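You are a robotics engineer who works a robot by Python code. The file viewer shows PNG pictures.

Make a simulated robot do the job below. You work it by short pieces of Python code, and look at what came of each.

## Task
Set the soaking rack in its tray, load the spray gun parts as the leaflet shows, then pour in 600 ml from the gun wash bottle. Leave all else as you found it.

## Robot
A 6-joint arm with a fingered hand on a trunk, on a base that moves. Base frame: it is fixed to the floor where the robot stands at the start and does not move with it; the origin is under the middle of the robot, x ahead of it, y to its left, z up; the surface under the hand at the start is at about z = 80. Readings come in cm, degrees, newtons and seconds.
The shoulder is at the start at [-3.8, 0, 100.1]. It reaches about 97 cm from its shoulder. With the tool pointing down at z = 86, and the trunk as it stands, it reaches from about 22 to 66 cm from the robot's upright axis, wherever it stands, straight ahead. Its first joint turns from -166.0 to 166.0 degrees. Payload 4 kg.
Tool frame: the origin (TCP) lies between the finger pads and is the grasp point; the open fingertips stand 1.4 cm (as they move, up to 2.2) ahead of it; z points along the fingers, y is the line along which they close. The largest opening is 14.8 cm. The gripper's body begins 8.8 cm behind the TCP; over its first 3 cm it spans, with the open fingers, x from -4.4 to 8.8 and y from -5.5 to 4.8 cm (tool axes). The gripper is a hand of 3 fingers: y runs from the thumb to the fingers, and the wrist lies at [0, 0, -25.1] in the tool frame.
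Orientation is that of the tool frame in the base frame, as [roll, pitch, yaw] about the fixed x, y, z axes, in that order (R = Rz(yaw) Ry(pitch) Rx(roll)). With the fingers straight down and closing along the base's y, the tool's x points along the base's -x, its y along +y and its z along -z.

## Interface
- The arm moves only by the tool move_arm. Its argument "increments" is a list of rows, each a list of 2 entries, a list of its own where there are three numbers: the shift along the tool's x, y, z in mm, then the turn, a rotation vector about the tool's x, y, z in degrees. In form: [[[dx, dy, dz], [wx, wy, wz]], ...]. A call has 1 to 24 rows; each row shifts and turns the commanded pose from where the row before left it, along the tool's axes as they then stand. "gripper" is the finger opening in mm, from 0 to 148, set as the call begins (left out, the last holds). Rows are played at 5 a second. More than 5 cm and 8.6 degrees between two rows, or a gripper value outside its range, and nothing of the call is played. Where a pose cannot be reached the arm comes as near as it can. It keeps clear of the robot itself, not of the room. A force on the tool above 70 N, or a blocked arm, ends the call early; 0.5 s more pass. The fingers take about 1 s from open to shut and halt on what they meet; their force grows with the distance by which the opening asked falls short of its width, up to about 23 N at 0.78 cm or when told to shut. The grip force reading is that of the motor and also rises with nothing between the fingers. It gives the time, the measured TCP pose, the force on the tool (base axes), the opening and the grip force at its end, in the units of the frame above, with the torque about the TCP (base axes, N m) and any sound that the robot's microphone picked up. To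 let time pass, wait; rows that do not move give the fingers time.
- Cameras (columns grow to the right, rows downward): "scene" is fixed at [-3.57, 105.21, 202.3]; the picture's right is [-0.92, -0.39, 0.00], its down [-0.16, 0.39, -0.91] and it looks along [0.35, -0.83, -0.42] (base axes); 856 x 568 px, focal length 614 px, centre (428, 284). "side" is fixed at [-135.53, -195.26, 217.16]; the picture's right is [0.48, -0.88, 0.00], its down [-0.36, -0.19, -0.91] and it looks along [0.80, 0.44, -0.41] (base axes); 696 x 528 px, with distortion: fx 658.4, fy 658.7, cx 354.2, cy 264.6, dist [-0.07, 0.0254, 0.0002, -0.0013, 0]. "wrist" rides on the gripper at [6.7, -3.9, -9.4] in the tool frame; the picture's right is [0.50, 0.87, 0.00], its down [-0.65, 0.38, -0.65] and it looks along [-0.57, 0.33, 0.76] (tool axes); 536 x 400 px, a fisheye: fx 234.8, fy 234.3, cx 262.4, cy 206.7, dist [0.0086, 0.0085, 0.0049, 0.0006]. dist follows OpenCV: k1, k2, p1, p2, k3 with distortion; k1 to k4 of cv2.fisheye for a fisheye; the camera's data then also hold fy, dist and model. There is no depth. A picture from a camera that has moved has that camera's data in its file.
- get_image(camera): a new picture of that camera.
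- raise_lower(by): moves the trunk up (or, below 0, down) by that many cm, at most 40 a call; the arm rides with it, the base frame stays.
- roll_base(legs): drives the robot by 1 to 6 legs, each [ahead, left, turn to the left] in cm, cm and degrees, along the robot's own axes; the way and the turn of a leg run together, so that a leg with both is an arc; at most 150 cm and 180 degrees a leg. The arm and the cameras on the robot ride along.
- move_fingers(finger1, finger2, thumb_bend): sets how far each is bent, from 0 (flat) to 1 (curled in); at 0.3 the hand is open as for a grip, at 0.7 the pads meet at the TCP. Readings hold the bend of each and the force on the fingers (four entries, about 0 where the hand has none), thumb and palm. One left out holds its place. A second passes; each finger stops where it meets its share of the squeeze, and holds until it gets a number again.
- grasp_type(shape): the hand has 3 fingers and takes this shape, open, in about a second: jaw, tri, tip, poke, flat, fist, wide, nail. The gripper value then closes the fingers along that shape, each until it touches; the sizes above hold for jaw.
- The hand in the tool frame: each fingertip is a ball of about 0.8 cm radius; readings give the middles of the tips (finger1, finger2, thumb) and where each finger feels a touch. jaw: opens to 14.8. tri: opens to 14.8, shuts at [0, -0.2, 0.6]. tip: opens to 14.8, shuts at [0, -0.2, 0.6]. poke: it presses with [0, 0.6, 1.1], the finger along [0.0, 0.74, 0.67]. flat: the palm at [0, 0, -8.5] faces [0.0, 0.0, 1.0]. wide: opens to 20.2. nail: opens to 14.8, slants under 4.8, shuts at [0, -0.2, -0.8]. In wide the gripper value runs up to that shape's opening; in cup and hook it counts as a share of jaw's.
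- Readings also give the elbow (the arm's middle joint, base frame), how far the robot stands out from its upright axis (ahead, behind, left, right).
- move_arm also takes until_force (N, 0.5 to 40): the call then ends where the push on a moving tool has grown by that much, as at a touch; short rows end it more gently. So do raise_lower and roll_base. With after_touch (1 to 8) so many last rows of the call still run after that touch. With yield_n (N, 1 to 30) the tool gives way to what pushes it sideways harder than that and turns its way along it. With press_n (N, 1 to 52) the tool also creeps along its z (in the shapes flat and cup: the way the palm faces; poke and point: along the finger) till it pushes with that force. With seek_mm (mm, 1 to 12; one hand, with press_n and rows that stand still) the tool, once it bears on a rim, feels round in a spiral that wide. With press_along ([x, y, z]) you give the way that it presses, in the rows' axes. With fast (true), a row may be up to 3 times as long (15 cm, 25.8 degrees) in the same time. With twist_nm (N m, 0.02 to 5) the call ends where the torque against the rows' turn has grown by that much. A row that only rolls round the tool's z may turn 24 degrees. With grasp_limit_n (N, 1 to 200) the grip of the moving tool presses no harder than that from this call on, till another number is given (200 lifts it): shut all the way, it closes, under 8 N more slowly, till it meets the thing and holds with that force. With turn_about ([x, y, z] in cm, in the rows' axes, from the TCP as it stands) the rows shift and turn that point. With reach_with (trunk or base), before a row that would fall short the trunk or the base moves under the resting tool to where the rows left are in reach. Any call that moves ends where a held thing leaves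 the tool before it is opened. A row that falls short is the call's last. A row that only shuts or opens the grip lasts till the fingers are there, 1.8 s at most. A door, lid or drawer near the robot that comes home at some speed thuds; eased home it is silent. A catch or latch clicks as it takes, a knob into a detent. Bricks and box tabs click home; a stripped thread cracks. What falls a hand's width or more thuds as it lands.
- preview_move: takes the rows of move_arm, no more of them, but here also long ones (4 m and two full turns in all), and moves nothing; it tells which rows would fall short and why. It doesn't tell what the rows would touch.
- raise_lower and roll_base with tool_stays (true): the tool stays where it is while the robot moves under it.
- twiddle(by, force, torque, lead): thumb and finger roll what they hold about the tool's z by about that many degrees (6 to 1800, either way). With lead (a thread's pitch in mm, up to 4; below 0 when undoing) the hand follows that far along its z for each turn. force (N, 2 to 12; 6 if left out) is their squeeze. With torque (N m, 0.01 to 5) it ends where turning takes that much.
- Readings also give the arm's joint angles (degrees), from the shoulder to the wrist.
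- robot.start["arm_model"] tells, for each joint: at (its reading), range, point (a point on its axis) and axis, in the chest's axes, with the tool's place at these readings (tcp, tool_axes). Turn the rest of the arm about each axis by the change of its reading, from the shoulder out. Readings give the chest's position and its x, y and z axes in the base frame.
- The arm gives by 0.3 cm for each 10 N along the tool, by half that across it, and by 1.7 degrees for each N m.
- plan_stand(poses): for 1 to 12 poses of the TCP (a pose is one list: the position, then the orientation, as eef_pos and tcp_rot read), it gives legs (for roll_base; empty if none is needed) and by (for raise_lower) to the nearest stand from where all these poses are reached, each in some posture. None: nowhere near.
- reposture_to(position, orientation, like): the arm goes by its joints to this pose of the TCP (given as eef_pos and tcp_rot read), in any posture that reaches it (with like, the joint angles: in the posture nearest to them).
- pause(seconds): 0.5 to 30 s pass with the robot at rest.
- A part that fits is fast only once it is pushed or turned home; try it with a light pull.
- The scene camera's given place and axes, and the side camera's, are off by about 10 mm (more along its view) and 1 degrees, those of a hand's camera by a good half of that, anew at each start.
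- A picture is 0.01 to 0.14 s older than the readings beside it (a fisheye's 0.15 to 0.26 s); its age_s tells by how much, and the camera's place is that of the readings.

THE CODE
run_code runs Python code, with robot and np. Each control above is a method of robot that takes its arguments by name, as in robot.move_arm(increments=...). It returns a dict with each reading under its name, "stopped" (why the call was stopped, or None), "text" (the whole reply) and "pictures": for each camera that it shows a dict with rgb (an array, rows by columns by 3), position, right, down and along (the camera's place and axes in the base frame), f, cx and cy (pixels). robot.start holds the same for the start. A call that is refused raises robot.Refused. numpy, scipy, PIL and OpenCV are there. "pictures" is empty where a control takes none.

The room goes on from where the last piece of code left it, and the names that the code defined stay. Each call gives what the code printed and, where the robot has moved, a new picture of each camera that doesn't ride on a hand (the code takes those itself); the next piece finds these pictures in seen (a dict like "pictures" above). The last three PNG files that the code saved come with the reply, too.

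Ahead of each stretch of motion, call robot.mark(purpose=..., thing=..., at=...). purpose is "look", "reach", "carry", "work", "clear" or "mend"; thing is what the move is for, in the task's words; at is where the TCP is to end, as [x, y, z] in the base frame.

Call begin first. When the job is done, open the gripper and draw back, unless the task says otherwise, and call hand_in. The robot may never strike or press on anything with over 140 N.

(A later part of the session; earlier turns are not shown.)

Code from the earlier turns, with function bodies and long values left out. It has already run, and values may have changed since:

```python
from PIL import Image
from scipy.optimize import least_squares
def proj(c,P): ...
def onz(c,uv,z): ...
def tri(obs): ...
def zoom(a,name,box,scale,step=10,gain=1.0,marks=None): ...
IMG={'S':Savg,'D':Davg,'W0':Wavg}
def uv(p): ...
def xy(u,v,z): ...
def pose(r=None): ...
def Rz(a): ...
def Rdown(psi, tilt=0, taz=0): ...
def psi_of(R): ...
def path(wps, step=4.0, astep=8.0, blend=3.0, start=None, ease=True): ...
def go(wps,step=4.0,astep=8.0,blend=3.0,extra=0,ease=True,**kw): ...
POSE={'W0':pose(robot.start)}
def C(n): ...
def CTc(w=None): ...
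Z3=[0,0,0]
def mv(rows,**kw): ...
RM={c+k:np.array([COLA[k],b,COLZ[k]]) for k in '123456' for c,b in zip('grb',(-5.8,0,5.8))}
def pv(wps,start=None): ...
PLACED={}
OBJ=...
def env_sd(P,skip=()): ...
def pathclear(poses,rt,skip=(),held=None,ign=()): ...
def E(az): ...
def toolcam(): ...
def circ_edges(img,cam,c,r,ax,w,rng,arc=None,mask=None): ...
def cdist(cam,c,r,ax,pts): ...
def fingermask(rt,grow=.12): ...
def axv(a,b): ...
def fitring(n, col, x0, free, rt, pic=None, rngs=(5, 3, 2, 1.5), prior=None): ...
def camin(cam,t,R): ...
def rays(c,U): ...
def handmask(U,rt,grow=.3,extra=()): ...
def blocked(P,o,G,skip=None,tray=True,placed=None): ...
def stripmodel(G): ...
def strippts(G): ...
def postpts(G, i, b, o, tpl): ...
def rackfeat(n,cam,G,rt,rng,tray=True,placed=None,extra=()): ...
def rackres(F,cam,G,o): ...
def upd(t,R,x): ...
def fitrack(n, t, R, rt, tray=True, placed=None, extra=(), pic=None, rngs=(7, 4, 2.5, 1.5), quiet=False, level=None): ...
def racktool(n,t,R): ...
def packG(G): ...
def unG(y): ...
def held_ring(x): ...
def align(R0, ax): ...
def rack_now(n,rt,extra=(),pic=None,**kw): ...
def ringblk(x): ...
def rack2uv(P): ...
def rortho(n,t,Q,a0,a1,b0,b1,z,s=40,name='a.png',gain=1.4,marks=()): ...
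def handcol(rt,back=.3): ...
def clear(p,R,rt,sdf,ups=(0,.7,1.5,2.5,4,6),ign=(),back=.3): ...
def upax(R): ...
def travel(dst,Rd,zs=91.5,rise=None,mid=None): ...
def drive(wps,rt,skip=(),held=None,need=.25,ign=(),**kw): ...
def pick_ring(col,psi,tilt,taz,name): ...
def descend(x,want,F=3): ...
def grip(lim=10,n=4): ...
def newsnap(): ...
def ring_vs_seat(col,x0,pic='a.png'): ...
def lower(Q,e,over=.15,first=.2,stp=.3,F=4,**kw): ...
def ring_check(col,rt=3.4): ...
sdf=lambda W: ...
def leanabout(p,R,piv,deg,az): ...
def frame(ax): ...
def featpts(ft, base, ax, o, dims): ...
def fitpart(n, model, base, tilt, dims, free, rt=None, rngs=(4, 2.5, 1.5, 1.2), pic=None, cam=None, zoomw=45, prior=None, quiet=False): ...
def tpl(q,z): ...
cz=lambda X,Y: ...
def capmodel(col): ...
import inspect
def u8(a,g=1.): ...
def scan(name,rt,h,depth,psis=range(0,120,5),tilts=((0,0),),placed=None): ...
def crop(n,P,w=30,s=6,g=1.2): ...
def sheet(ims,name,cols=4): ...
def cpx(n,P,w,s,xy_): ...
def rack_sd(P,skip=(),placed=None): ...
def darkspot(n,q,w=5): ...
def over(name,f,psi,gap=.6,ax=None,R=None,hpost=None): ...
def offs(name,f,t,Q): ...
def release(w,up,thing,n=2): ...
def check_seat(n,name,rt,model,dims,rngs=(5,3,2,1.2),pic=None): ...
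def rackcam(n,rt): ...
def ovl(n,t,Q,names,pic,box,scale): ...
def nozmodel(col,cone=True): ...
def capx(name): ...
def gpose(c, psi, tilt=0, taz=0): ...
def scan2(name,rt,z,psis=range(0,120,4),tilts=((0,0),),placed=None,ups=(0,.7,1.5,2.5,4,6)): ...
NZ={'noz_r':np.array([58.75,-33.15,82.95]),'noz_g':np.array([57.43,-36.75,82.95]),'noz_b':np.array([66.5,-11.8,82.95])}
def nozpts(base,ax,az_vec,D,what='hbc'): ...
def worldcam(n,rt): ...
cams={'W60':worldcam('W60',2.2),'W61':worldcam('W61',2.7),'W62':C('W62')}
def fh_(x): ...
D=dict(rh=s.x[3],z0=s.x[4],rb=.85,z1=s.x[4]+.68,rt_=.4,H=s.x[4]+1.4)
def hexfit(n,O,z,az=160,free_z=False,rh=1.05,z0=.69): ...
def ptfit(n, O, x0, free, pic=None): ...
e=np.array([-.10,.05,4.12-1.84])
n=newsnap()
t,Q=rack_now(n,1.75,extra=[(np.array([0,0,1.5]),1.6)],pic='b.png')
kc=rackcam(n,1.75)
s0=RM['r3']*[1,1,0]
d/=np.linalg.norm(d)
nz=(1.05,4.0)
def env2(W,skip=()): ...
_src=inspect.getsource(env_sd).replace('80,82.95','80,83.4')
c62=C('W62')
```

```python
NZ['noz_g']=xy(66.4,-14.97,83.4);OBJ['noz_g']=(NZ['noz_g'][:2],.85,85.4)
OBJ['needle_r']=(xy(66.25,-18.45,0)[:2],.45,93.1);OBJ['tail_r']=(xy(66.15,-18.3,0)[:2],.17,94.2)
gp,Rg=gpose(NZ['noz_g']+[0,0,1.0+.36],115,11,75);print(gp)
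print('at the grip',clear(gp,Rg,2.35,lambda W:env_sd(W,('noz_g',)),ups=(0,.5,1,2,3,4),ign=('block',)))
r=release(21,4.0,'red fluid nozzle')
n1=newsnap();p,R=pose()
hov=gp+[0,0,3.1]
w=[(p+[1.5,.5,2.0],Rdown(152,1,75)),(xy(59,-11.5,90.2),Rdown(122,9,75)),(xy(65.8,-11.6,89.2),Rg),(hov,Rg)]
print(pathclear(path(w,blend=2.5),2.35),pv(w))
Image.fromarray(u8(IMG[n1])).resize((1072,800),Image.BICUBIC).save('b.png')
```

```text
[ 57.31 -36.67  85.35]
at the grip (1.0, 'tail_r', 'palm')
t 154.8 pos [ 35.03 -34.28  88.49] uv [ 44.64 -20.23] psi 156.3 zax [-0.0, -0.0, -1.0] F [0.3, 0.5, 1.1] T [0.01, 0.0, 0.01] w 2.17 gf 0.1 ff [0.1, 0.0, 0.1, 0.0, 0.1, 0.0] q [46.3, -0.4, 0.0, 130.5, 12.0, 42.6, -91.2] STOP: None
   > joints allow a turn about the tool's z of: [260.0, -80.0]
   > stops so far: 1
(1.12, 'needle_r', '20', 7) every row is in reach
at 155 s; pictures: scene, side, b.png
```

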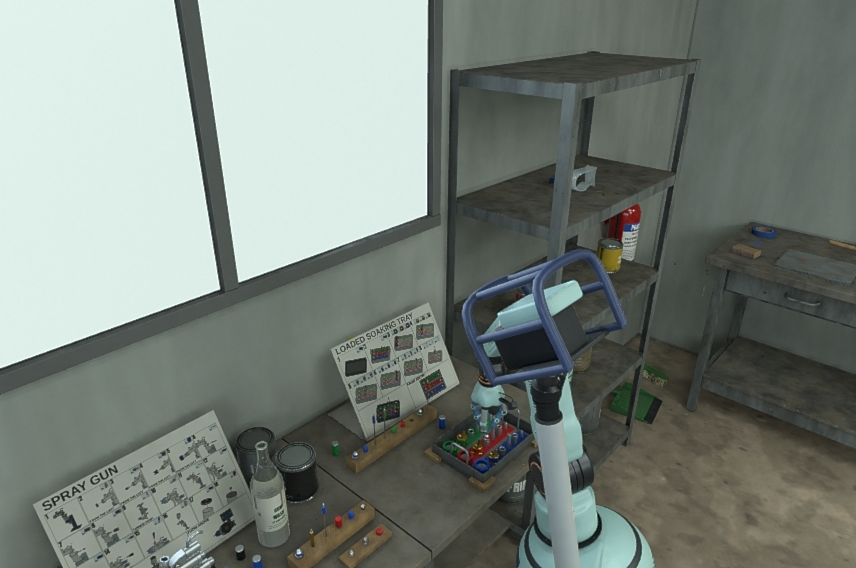

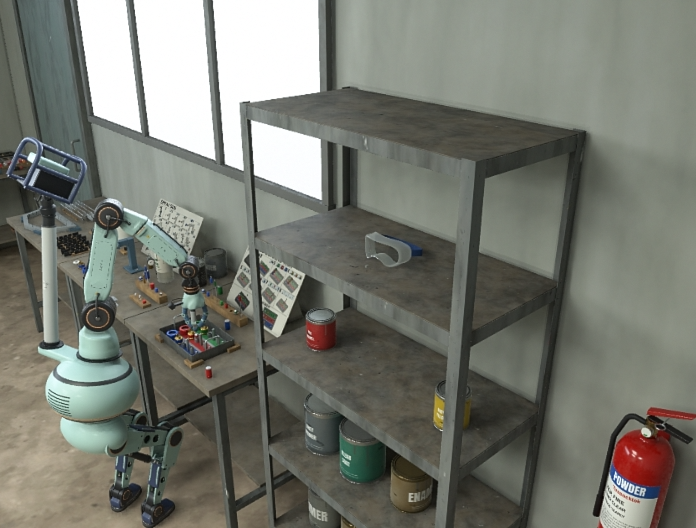

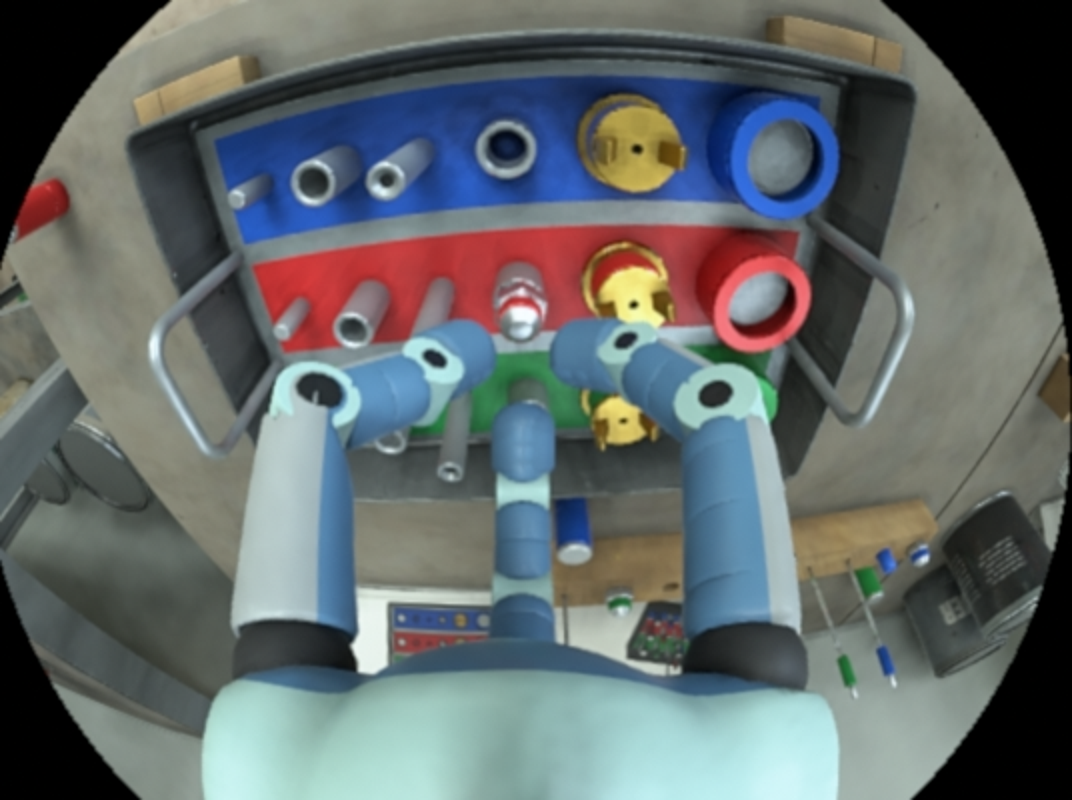

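```python
robot.mark(purpose='reach',thing='green fluid nozzle',at=gp.round(1).tolist())
r=drive(w,2.35,extra=3,gripper=27,need=.5,blend=2.5)
n=newsnap();p,R=pose();print(n)
Image.fromarray(u8(IMG[n])).resize((1072,800),Image.BICUBIC).save('w.png')
M=proj(C(n),nozpts(NZ['noz_g'],np.array([0,0,1.]),E(158),D,'h'));q=M.mean(0).round().astype(int);zoom(IMG[n],'a.png',(q[0]-22,q[1]-20,q[0]+22,q[1]+24),18,step=5,marks=M)
```

```text
clearance (1.12, 'needle_r', '20', 7) rows 8
t 157.2 pos [ 57.43 -36.95  88.28] uv [ 66.6  -15.08] psi 115.2 zax [-0.05, -0.185, -0.981] F [0.0, -0.6, -0.1] T [-0.01, 0.02, -0.01] w 2.86 gf 0.0 ff [0.0, 0.0, 0.0, 0.0, 0.0, 0.1] q [25.3, 21.8, 0.0, 93.3, -7.7, 53.0, -15.2] STOP: None
   > mean force: [-0.02, -0.25, -0.39]
   > joints allow a turn about the tool's z of: [180.0, -150.0]
   > stops so far: 1
W68
at 157 s; pictures: scene, side, w.png, a.png
```

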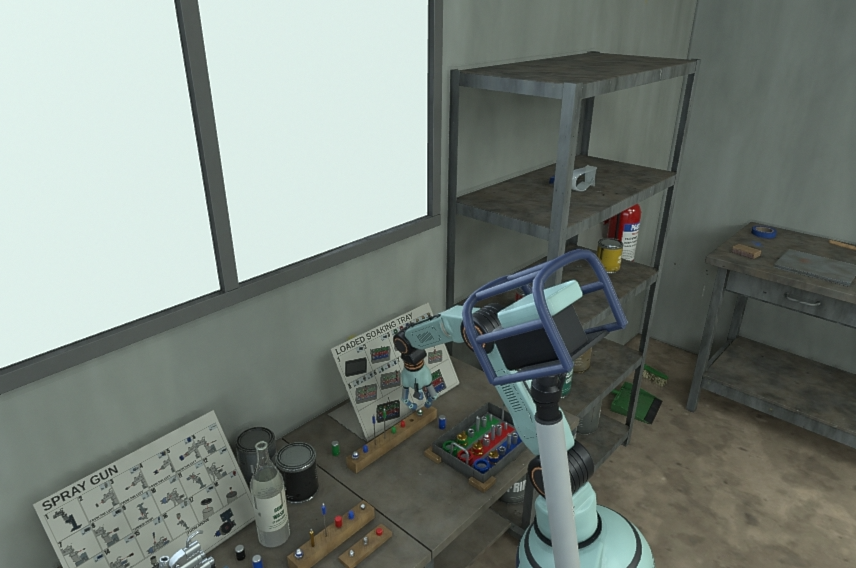

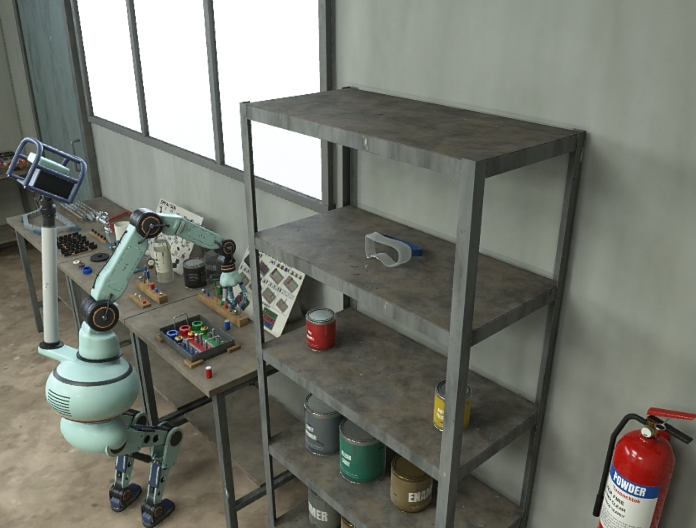

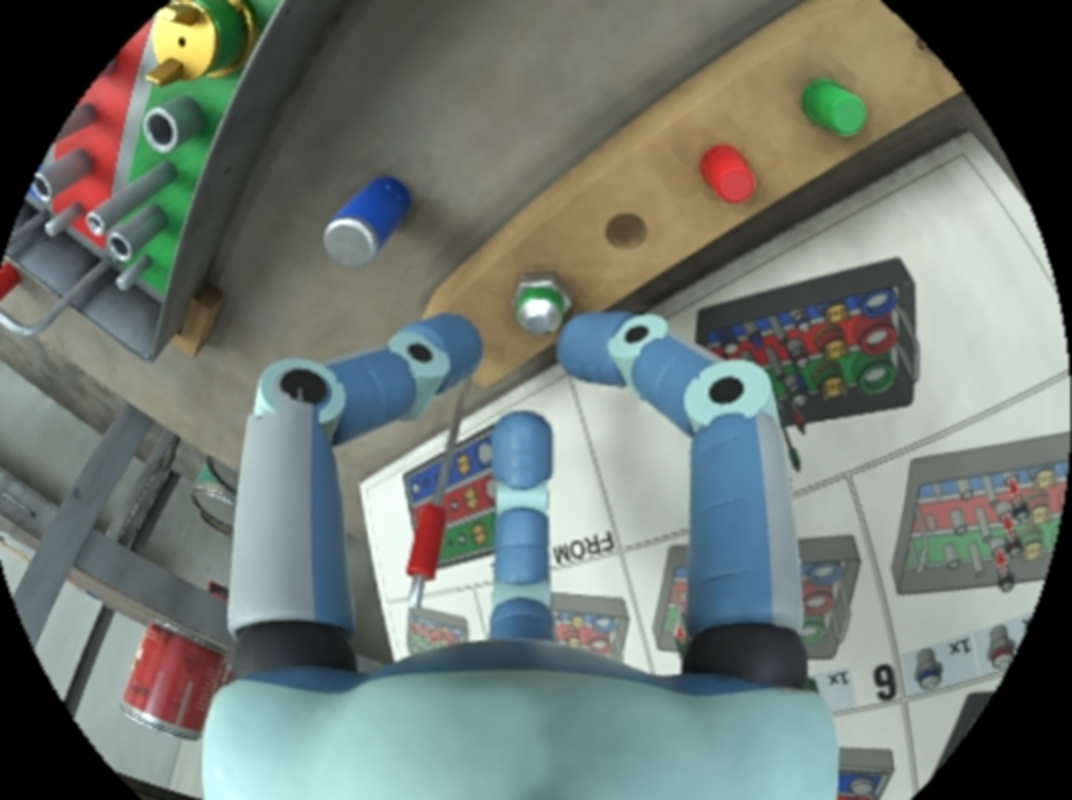

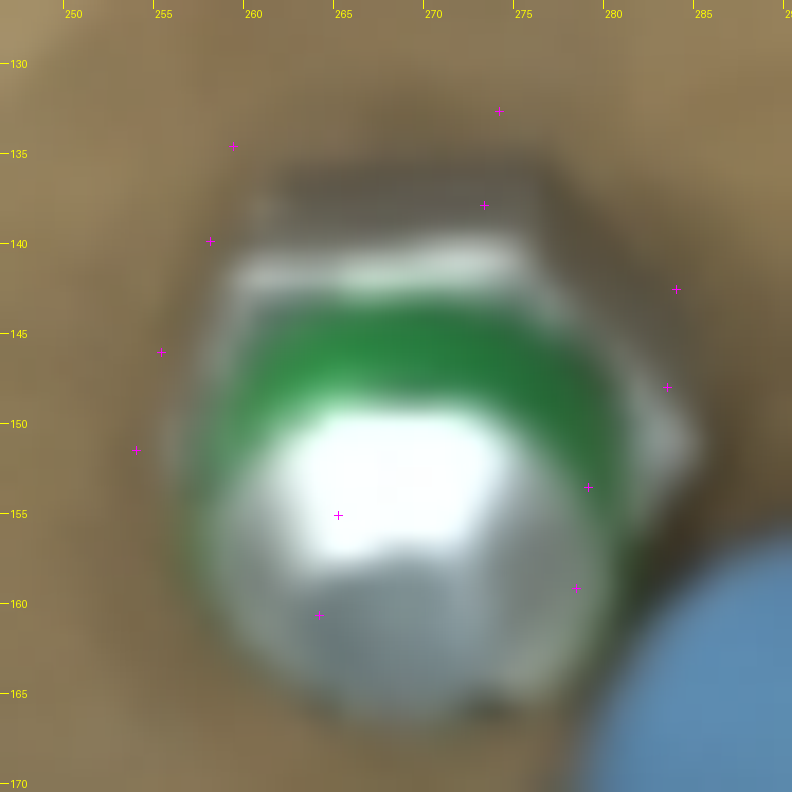

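```python
def hexfit2(n,O,h,az=158,free=False,rh=1.05,z0=.69):
    # h: how far the foot lies below the TCP, along the vertical
    p,R=POSE[n]
    def g(x): return np.concatenate([proj(CTc(),R.T@(np.array([x[0],x[1],-(x[3] if free else h)])+rh*E(x[2]+a)+[0,0,z0*t_]))[0]-q for q,a,t_ in O])
    s=least_squares(g,[0,0,az,h]);print('hex',s.x.round(2),np.abs(s.fun).max().round(1));return np.array([s.x[0],s.x[1],-(s.x[3] if free else h)])
O68=[((275.3,139.7),-60,1),((259.3,141.3),0,1),((285.5,151),-120,1),((255.3,152),60,1),((276.5,135),-60,0),((261,135.8),0,0)]
hexfit2(n,O68,4.88,free=True);d=hexfit2(n,O68,4.85)
p,R=pose()
print('needle top',uv(tri([(C(n),np.array([207.3,302.])),(c62,np.array([103.3,285.]))])[0]),'nozzle',uv(p+d))
# the point between the three real tip balls (about 0.7 along z) goes to the axis, 1.15 above the foot
mv_=d+[0,0,1.12]-R@[0,0,.7];print(mv_)
dn=R.T@[0,0,-1.];lat=R.T@(mv_*[1,1,0]);H=-mv_[2]
rows=[[(10*(lat+dn*.7)).tolist(),Z3],[(10*dn*.9).tolist(),Z3],[(10*dn*(H-2.3)).tolist(),Z3]]+[[(10*dn*.25).tolist(),Z3]]*4
r=mv(rows,until_force=2.5)
n=newsnap();print(n,(p-pose()[0]).round(2))
zoom(IMG[n],'a.png',(180,130,340,340),4.5,step=10)
```

```text
hex [ -0.08   0.43 154.41   4.58] 0.7
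hex [ -0.03   0.26 154.33   4.85] 0.8
needle top [ 67.05 -19.16  93.83] nozzle [ 66.49 -14.85  83.43]
[ 0.01  0.38 -3.04]
t 159.7 pos [ 57.41 -36.34  85.15] uv [ 66.38 -14.51] psi 115.3 zax [-0.05, -0.185, -0.981] F [-0.2, -0.2, 1.4] T [-0.02, 0.01, -0.01] w 2.88 gf 0.0 ff [2.1, 0.0, 0.0, 0.0, 0.0, 0.0] q [24.4, 24.0, 0.0, 95.2, -8.4, 49.1, -13.4] STOP: stopped in row 7: the force on the tool changed by as much as was asked; the commanded pose now lies on the row's line, as far along as the tool got
   > touch: [[1.85, 0.48, 1.38], -, -]
   > joints allow a turn about the tool's z of: [180.0, -160.0]
   > stops so far: 1
   > stopped in row 7: the force on the tool changed by as much as was asked; the commanded pose now lies on the row's line, as far along as the tool got
W69 [ 0.02 -0.61  3.13]
at 160 s; pictures: scene, side, a.png
```

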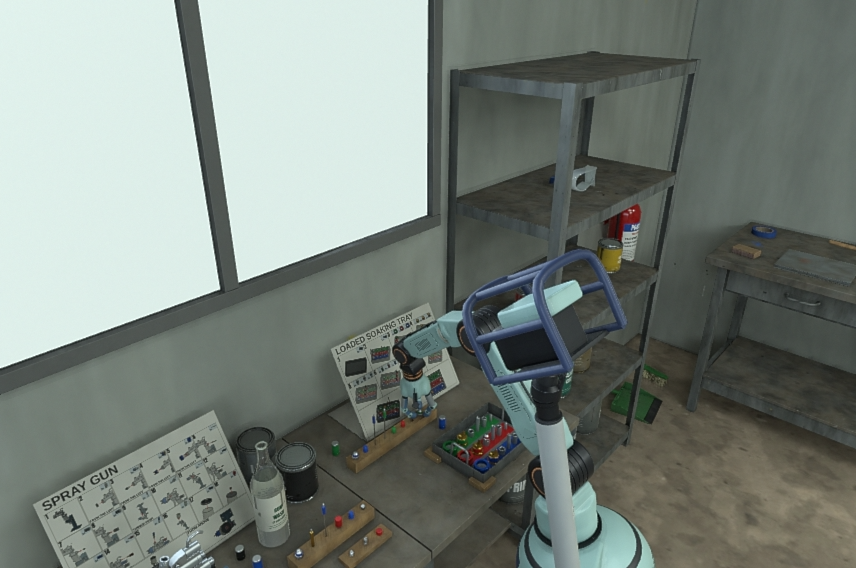

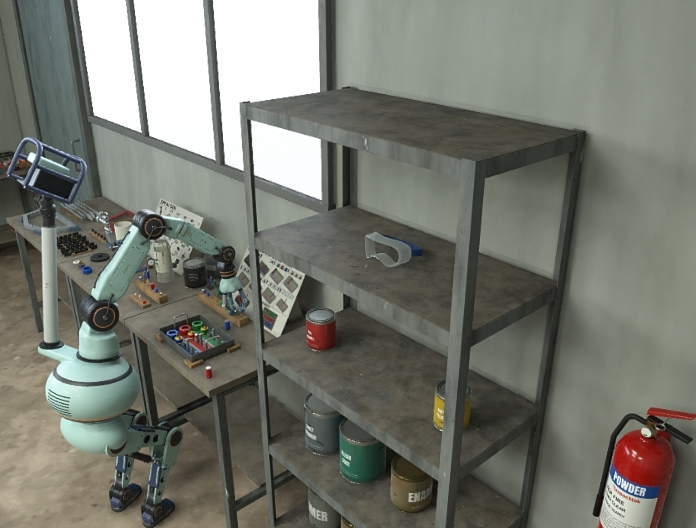

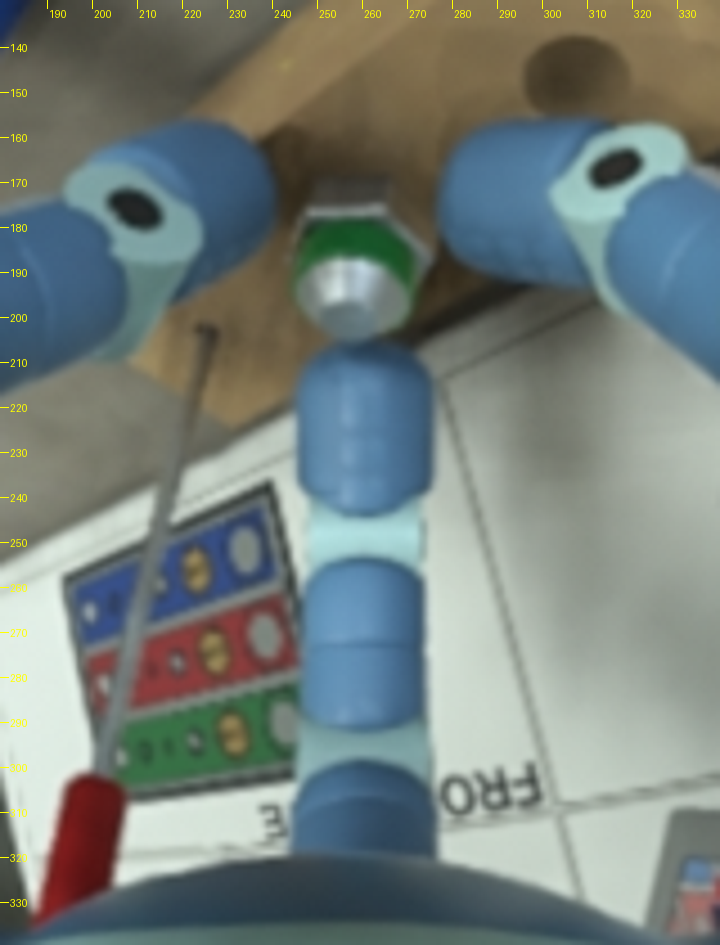

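```python
zoom(IMG[n],'b.png',(235,160,285,210),16,step=5)
r=grip(9)
n=newsnap();print(n)
zoom(IMG[n],'a.png',(235,160,285,210),16,step=5)
```

```text
t 161.8 pos [ 57.45 -36.4   85.14] uv [ 66.43 -14.56] psi 115.3 zax [-0.05, -0.185, -0.981] F [0.1, 1.3, -0.4] T [0.04, 0.0, -0.02] w 1.44 gf 8.4 ff [6.6, 6.3, 0.0, 0.1, 6.5, 0.0] q [24.5, 24.0, 0.0, 95.3, -8.3, 49.1, -13.6] STOP: None
   > mean force: [0.18, 0.4, 1.06]
   > touch: [[0.71, 0.42, 0.74], [-0.65, 0.57, 0.46], [-0.15, -0.92, 0.59]]
   > joints allow a turn about the tool's z of: [180.0, -160.0]
   > stops so far: 1
[[1.09, 0.6, 0.48], [-1.16, 0.68, 0.51], [-0.03, -1.4, 0.6]]
W70
at 162 s; pictures: scene, side, b.png, a.png
```

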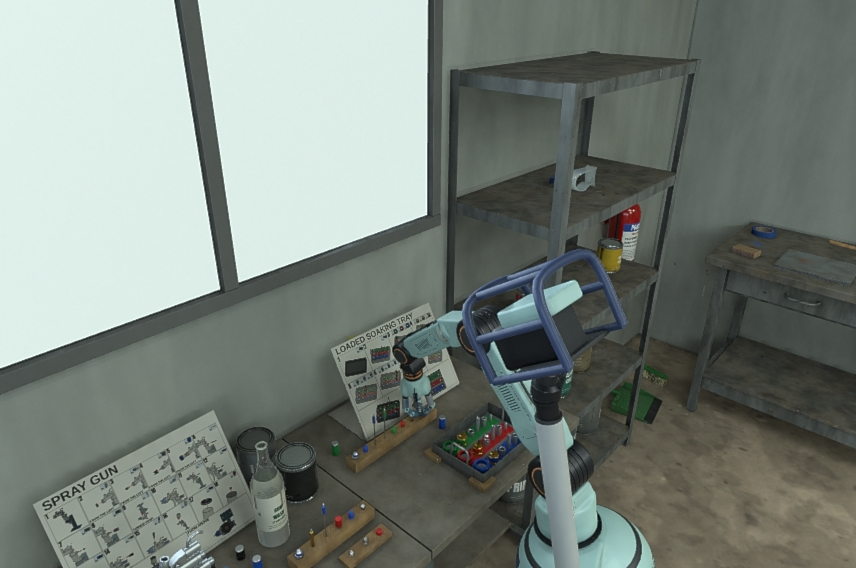

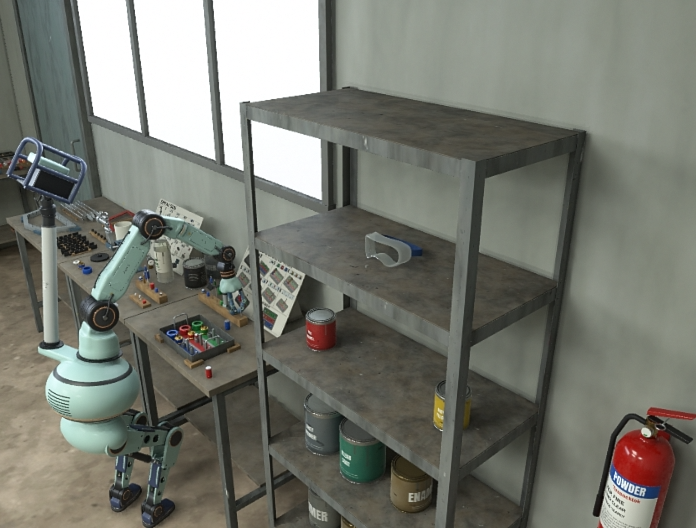

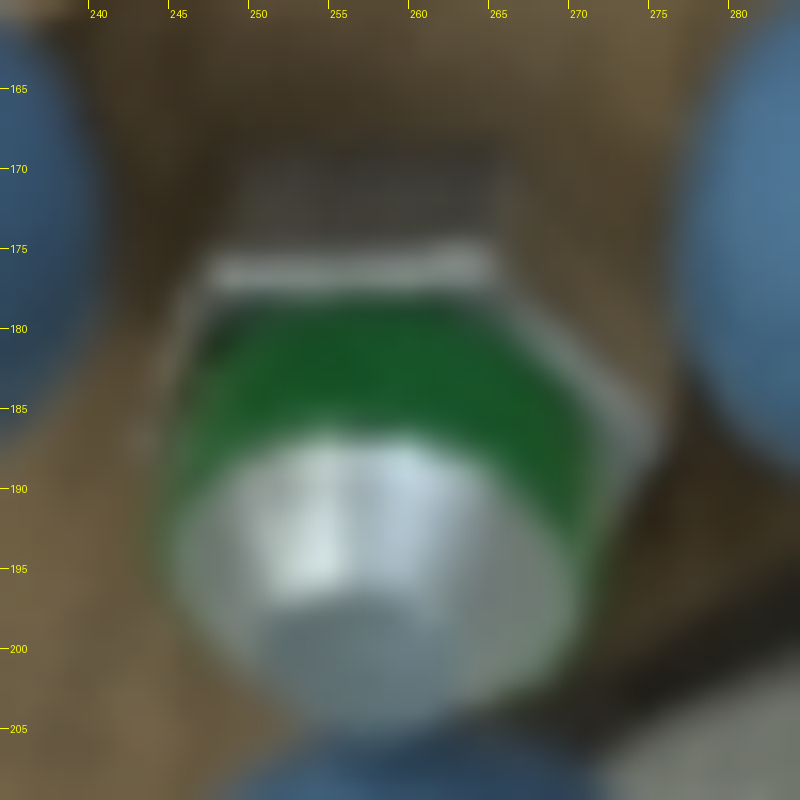

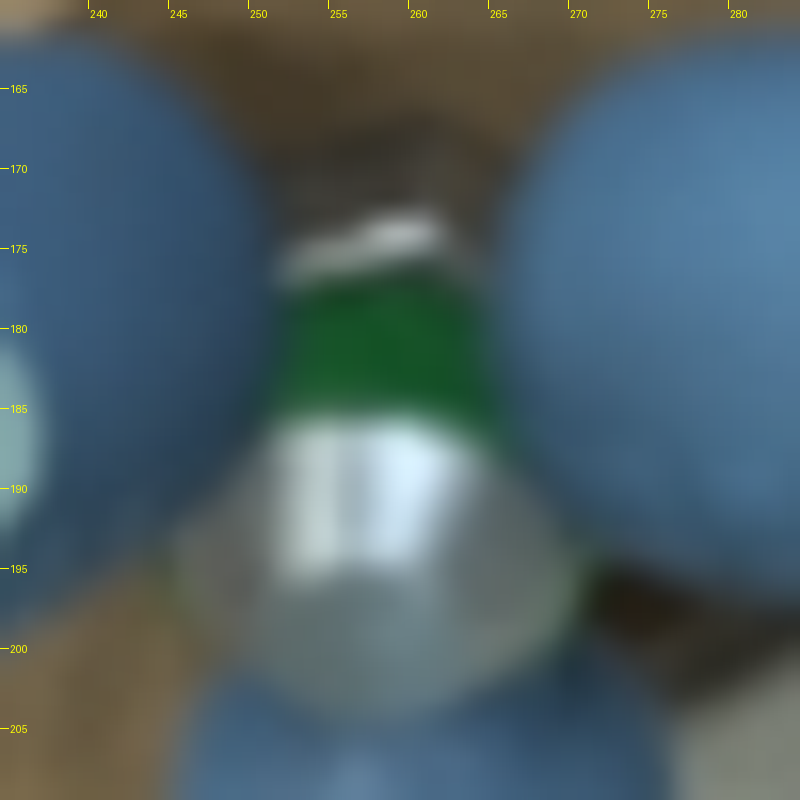

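```python
p,R=pose();ua=upax(R)
V=ptfit(n,[((257.5,185.3),.76,1.38),((257,195),'rt','H'),((257,199.6),0,'H')],dict(x=0,y=0,z=1.65,a=ua[0],b=ua[1],rt=.42,H=2.0),['x','y'])
fh=np.array([V['x'],V['y'],V['z']]);del OBJ['noz_g']
Rd=Rz(158-115.3)@R;dst,Rd=over('g3',fh,0,gap=2.2,R=Rd)
u_=R.T@[0,0,-1.];HN=[((fh+u_*.3).tolist(),.7),((fh+u_*1.15).tolist(),.6)]
w=[(p+[0,0,2.7],R),(p+2.8*E(85)+[0,0,4.2],R),(xy(59,-12.3,90.3),Rz(12)@R),(dst*[1,1,0]+[1,1,89.8],Rz(-3)@Rd),(dst,Rd)]
robot.mark(purpose='carry',thing='green fluid nozzle',at=(dst-[0,0,2.2]).round(1).tolist())
r=drive(w,1.7,skip=('g3',),held=HN,extra=3,step=3,blend=1.5,ign=('block',),need=.3)
n=newsnap();p,R=pose()
zoom(IMG[n],'a.png',(225,135,300,210),11,step=5)
t,Q=rack_now(n,1.7,extra=[(np.array([0,0,1.5]),1.6)],pic='b.png')
print(offs('g3',fh,t,Q))
```

```text
W70 {'x': 0.2, 'y': -0.19} [ 1.5 -1.6 -0.3  0.7 -1.2  1. ]
clearance (0.47, 'g4', 'tback', 9) rows 10
t 164.6 pos [ 40.52 -36.1   86.56] uv [ 50.42 -20.06] psi 158.1 zax [0.085, -0.169, -0.982] F [0.2, -0.8, 0.0] T [-0.01, 0.01, 0.02] w 1.43 gf 8.9 ff [6.0, 8.4, 0.0, 0.0, 8.2, 0.0] q [39.0, 2.6, 0.0, 130.3, 5.2, 28.5, -79.9] STOP: None
   > mean force: [-0.43, -0.06, -0.27]
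   > touch: [[0.54, 0.38, 0.58], [-0.71, 0.35, 0.48], [-0.17, -0.92, 0.64]]
   > joints allow a turn about the tool's z of: [250.0, -90.0]
   > stops so far: 1
W71 rack fit: n 321 posts 85 med 0.1 sd [0.01 0.01 0.03 0.13 0.19 0.04]
rack at [ 34.96 -34.32  80.84] [ 44.59 -20.3 ] yaw 70.24 slope a -0.14 b 0.06
[0.12 0.01 4.07]
at 165 s; pictures: scene, side, a.png, b.png
```

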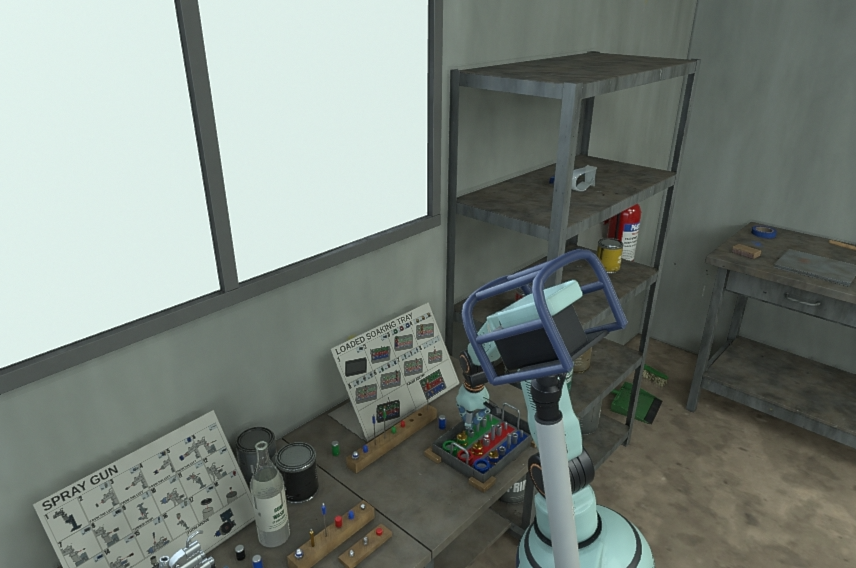

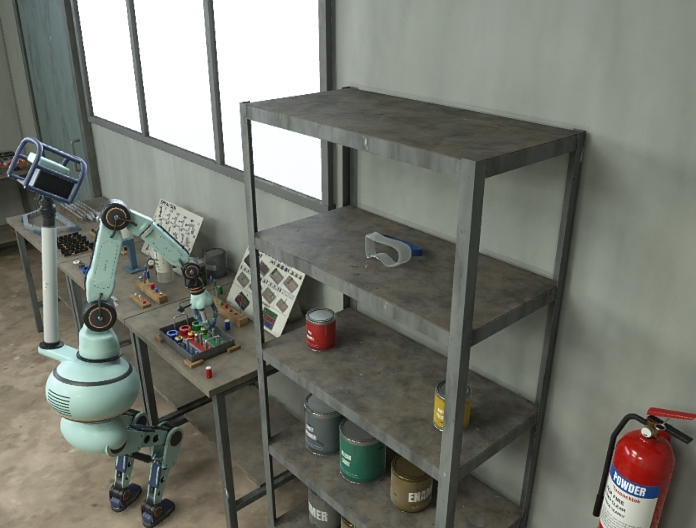

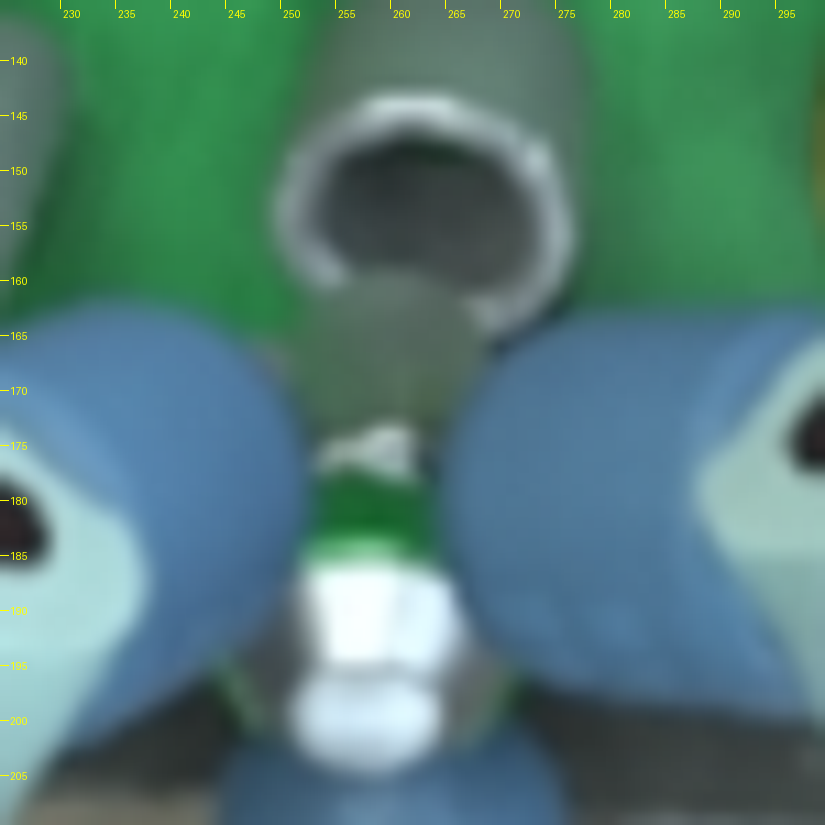

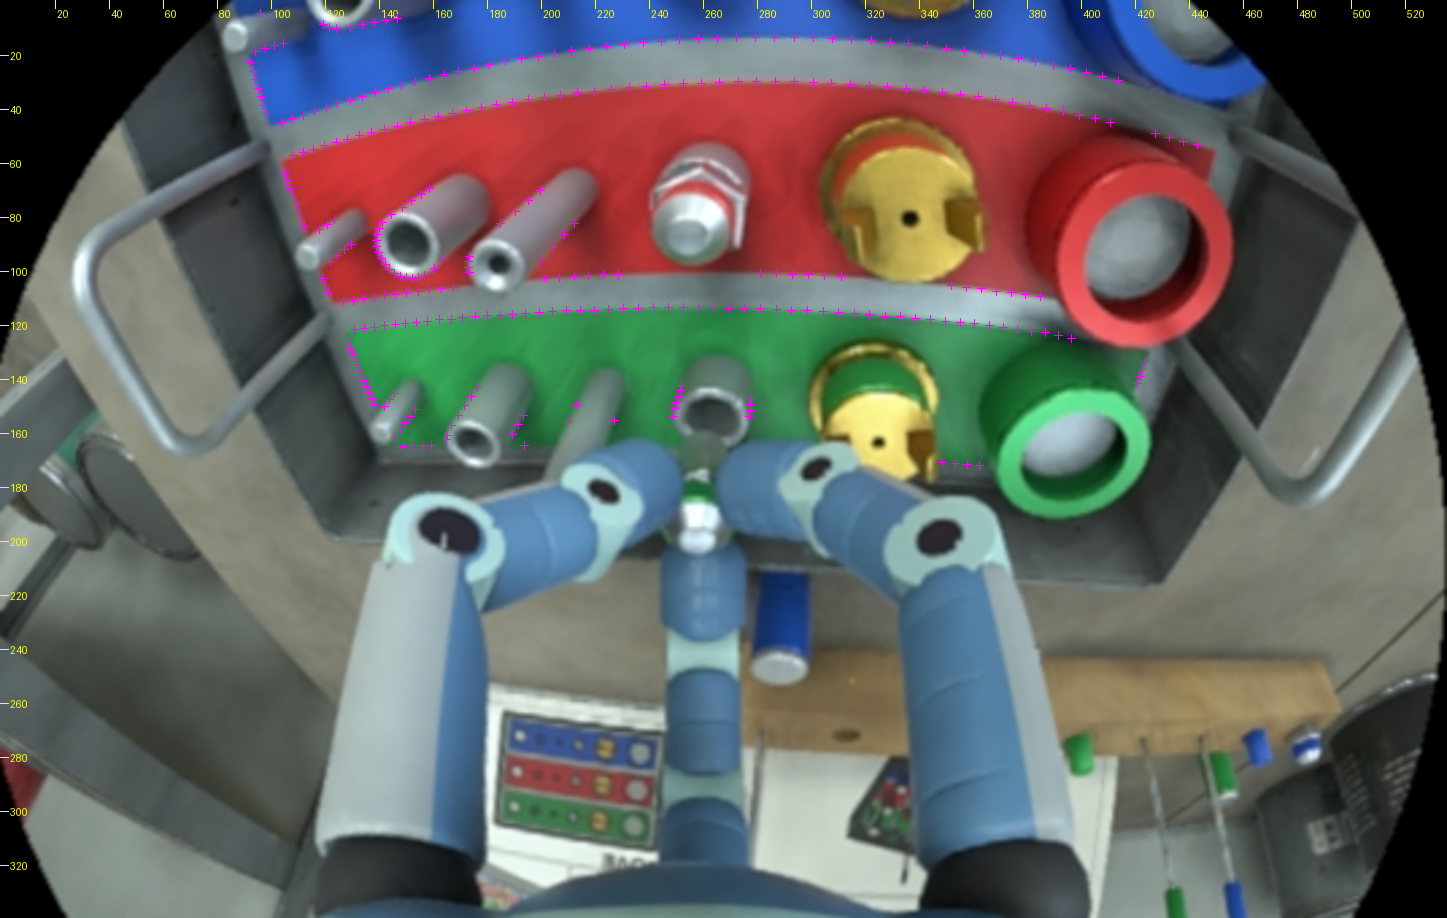

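```python
ua=upax(R);print('upright would be',ua)
O71=[((257.5,185.3),.76,1.38),((257.7,195),'rt','H'),((257.8,199.8),0,'H'),((260.0,158.8),.62,'L')]
for L_,z_ in ((-1.68,1.65),(-1.68,1.8),(-1.6,1.65),(-1.75,1.65)):
    V=ptfit(n,O71,dict(x=0,y=0,z=z_,a=ua[0],b=ua[1],rt=.42,H=2.0,L=L_),['x','y','a','b'])
    b_=np.array([V['x'],V['y'],V['z']]);ax=axv(V['a'],V['b']);tip=b_+ax*V['L'];print(offs('g3',b_,t,Q),offs('g3',tip,t,Q),np.degrees(Q.T@ax)[:2])
```

```text
upright would be [-10.71  -2.1 ]
W71 {'x': -0.08, 'y': -0.15, 'a': -1.46, 'b': -0.64} [ 0.8 -1.5 -0.   0.3 -0.5  1.2 -0.3  0. ]
[-0.   -0.24  4.12] [-0.18 -0.45  2.46] [6.02 7.04]
W71 {'x': -0.17, 'y': -0.11, 'a': -1.96, 'b': -0.39} [ 0.8 -1.4 -0.   0.3 -0.5  1.1 -0.3  0. ]
[-0.03 -0.36  3.99] [-0.2  -0.55  2.33] [5.97 6.49]
W71 {'x': -0.06, 'y': -0.17, 'a': -2.18, 'b': -0.27} [ 0.8 -1.5 -0.   0.4 -0.5  1.2 -0.3  0. ]
[ 0.   -0.22  4.12] [-0.16 -0.39  2.54] [5.95 6.24]
W71 {'x': -0.1, 'y': -0.14, 'a': -0.87, 'b': -0.95} [ 0.8 -1.5 -0.   0.3 -0.5  1.3 -0.3  0. ]
[-0.   -0.27  4.13] [-0.19 -0.5   2.4 ] [6.08 7.7 ]
at 165 s; pictures: none, as the robot has not moved
```

```python
V=ptfit(n,O71,dict(x=0,y=0,z=1.65,a=ua[0],b=ua[1],rt=.42,H=2.0,L=-1.68),['x','y','a','b'])
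b_=np.array([V['x'],V['y'],V['z']]);ax=axv(V['a']-1,V['b']);tip=b_+axv(V['a'],V['b'])*V['L']
p,R=pose();R2=align(Rz(-2)@R,ax);sw=p+R@(t+Q@(RM['g3']*[1,1,0]));p2=sw+[0,0,1.84+.4]-R2@tip
print(psi_of(R2),R2[:,2],p2-p,clear(p2-[0,0,2.05],R2,1.95,lambda W:rack_sd(W,('g3',)),ign=('plate',)))
r=go([(p2,R2)],astep=5,extra=3)
n=newsnap();p,R=pose()
zoom(IMG[n],'a.png',(225,135,300,210),11,step=5)
t,Q=rack_now(n,1.7,extra=[(np.array([0,0,1.5]),1.6)])
print(offs('g3',b_,t,Q),offs('g3',tip,t,Q))
```

```text
W71 {'x': -0.08, 'y': -0.15, 'a': -1.46, 'b': -0.64} [ 0.8 -1.5 -0.   0.3 -0.5  1.2 -0.3  0. ]
155.6469346274168 [ 0.02 -0.04 -1.  ] [-0.14 -0.11 -0.16] (-0.08, 'wfar', '2back')
t 165.9 pos [ 40.38 -36.18  86.5 ] uv [ 50.32 -20.19] psi 155.7 zax [0.019, -0.038, -0.999] F [0.2, -0.7, 0.5] T [-0.01, -0.02, 0.01] w 1.39 gf 8.7 ff [5.2, 7.8, 0.0, 0.0, 7.9, 0.1] q [41.6, 6.6, 0.0, 124.2, 10.3, 38.9, -84.7] STOP: None
   > mean force: [-0.35, 0.37, -0.08]
   > touch: [[0.66, 0.42, 0.58], [-0.84, 0.41, 0.5], [-0.24, -0.86, 0.55]]
   > joints allow a turn about the tool's z of: [250.0, -80.0]
   > stops so far: 1
W72 rack fit: n 336 posts 92 med 0.1 sd [0.01 0.01 0.03 0.13 0.16 0.04]
rack at [ 34.99 -34.21  80.93] [ 44.58 -20.18] yaw 70.29 slope a -0.02 b -0.02
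[-0.07  0.03  3.93] [-0.08  0.01  2.25]
at 166 s; pictures: scene, side, a.png
```

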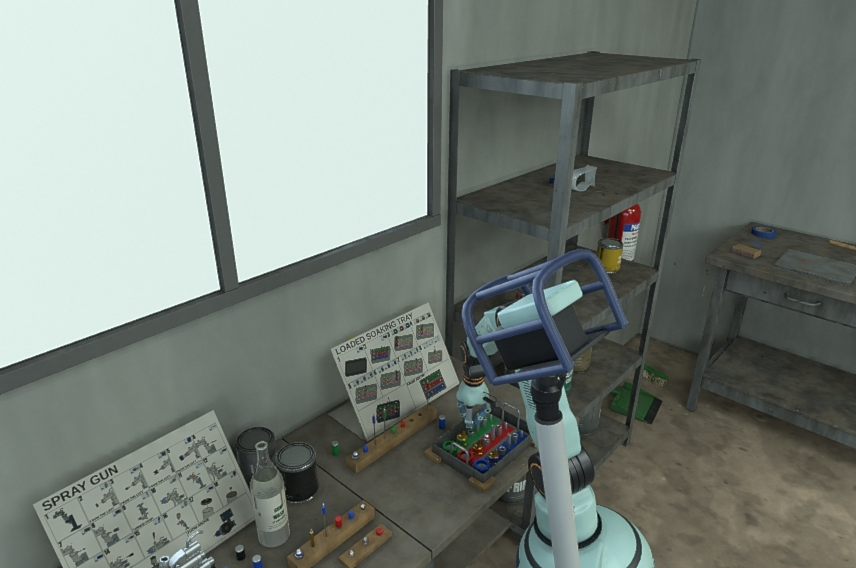

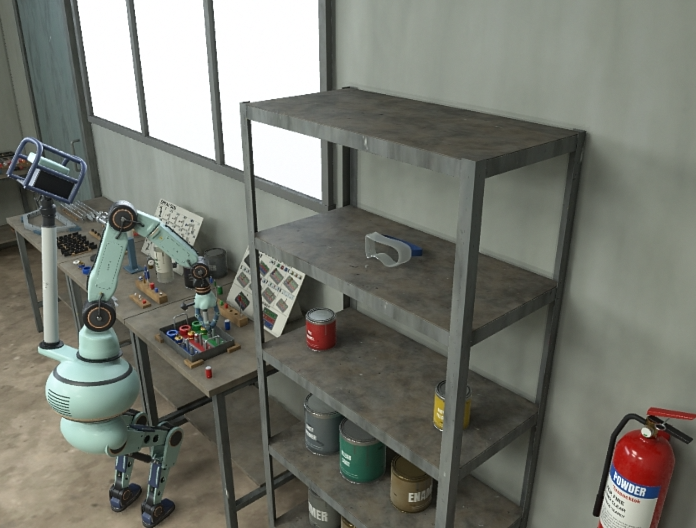

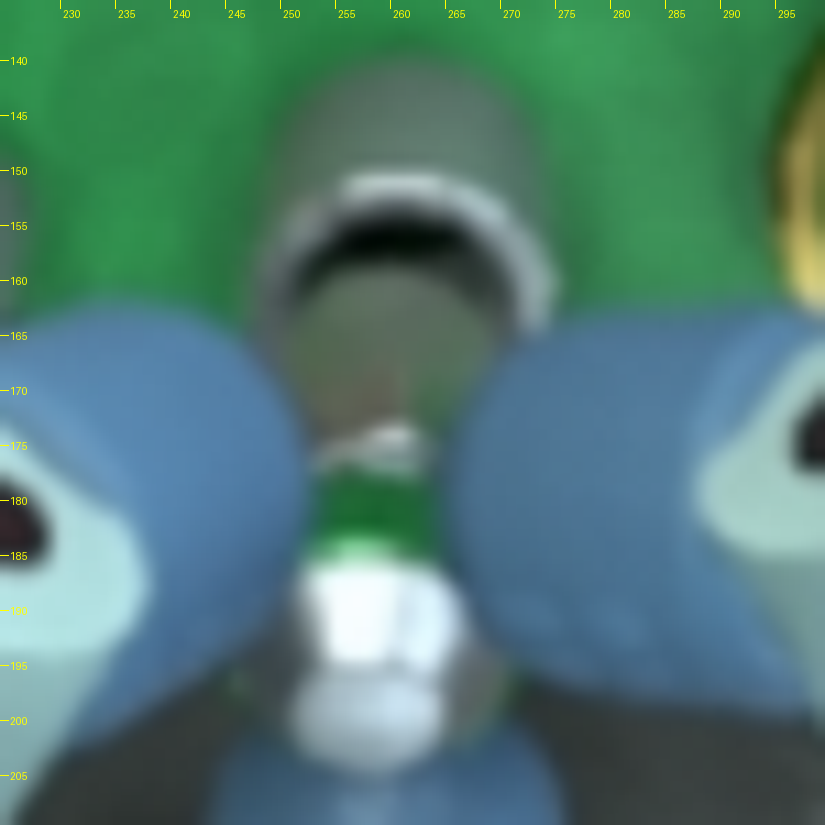

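```python
e=np.array([-.07,.02,3.93-1.95])
r=lower(Q,e,over=.3,first=.2,stp=.33,F=3.5)
n=newsnap();p,R=pose()
zoom(IMG[n],'a.png',(225,135,300,210),11,step=5)
t,Q=rack_now(n,1.7,extra=[(np.array([0,0,1.5]),1.6)])
print(offs('g3',b_,t,Q))
PLACED['g3']=nz
for psi in (156,130,144,120,110):
    print(psi,clear(*gpose(NZ['noz_b']+[0,0,1.0],psi),2.4,lambda W:env_sd(W,('noz_b',)),ign=('block',)))
```

```text
t 168.3 pos [ 40.41 -36.16  84.36] uv [ 50.34 -20.16] psi 155.8 zax [0.018, -0.04, -0.999] F [-0.3, 0.5, 1.4] T [0.01, 0.01, -0.05] w 1.39 gf 8.6 ff [5.7, 8.3, 0.0, 0.0, 8.7, 0.0] q [41.1, 8.7, 0.0, 125.3, 11.0, 35.6, -85.1] STOP: stopped in row 9: the force on the tool changed by as much as was asked; the commanded pose now lies on the row's line, as far along as the tool got
   > touch: [[0.62, 0.39, 0.55], [-0.77, 0.45, 0.57], [-0.19, -0.76, 0.6]]
   > joints allow a turn about the tool's z of: [250.0, -80.0]
   > stops so far: 1
   > stopped in row 9: the force on the tool changed by as much as was asked; the commanded pose now lies on the row's line, as far along as the tool got
went down 2.14 of 1.98
W73 rack fit: n 289 posts 60 med 0.09 sd [0.01 0.01 0.02 0.13 0.17 0.04]
rack at [ 35.01 -34.33  80.71] [ 44.64 -20.28] yaw 70.37 slope a -0.11 b -0.05
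[0.05 0.07 2.  ]
156 (0.51, 'valve_b', 't0')
130 (1.63, 'valve_b', '20')
144 (1.09, 'valve_b', 't0')
120 (1.22, 'valve_b', '20')
110 (0.75, 'valve_b', '20')
at 168 s; pictures: scene, side, a.png
```

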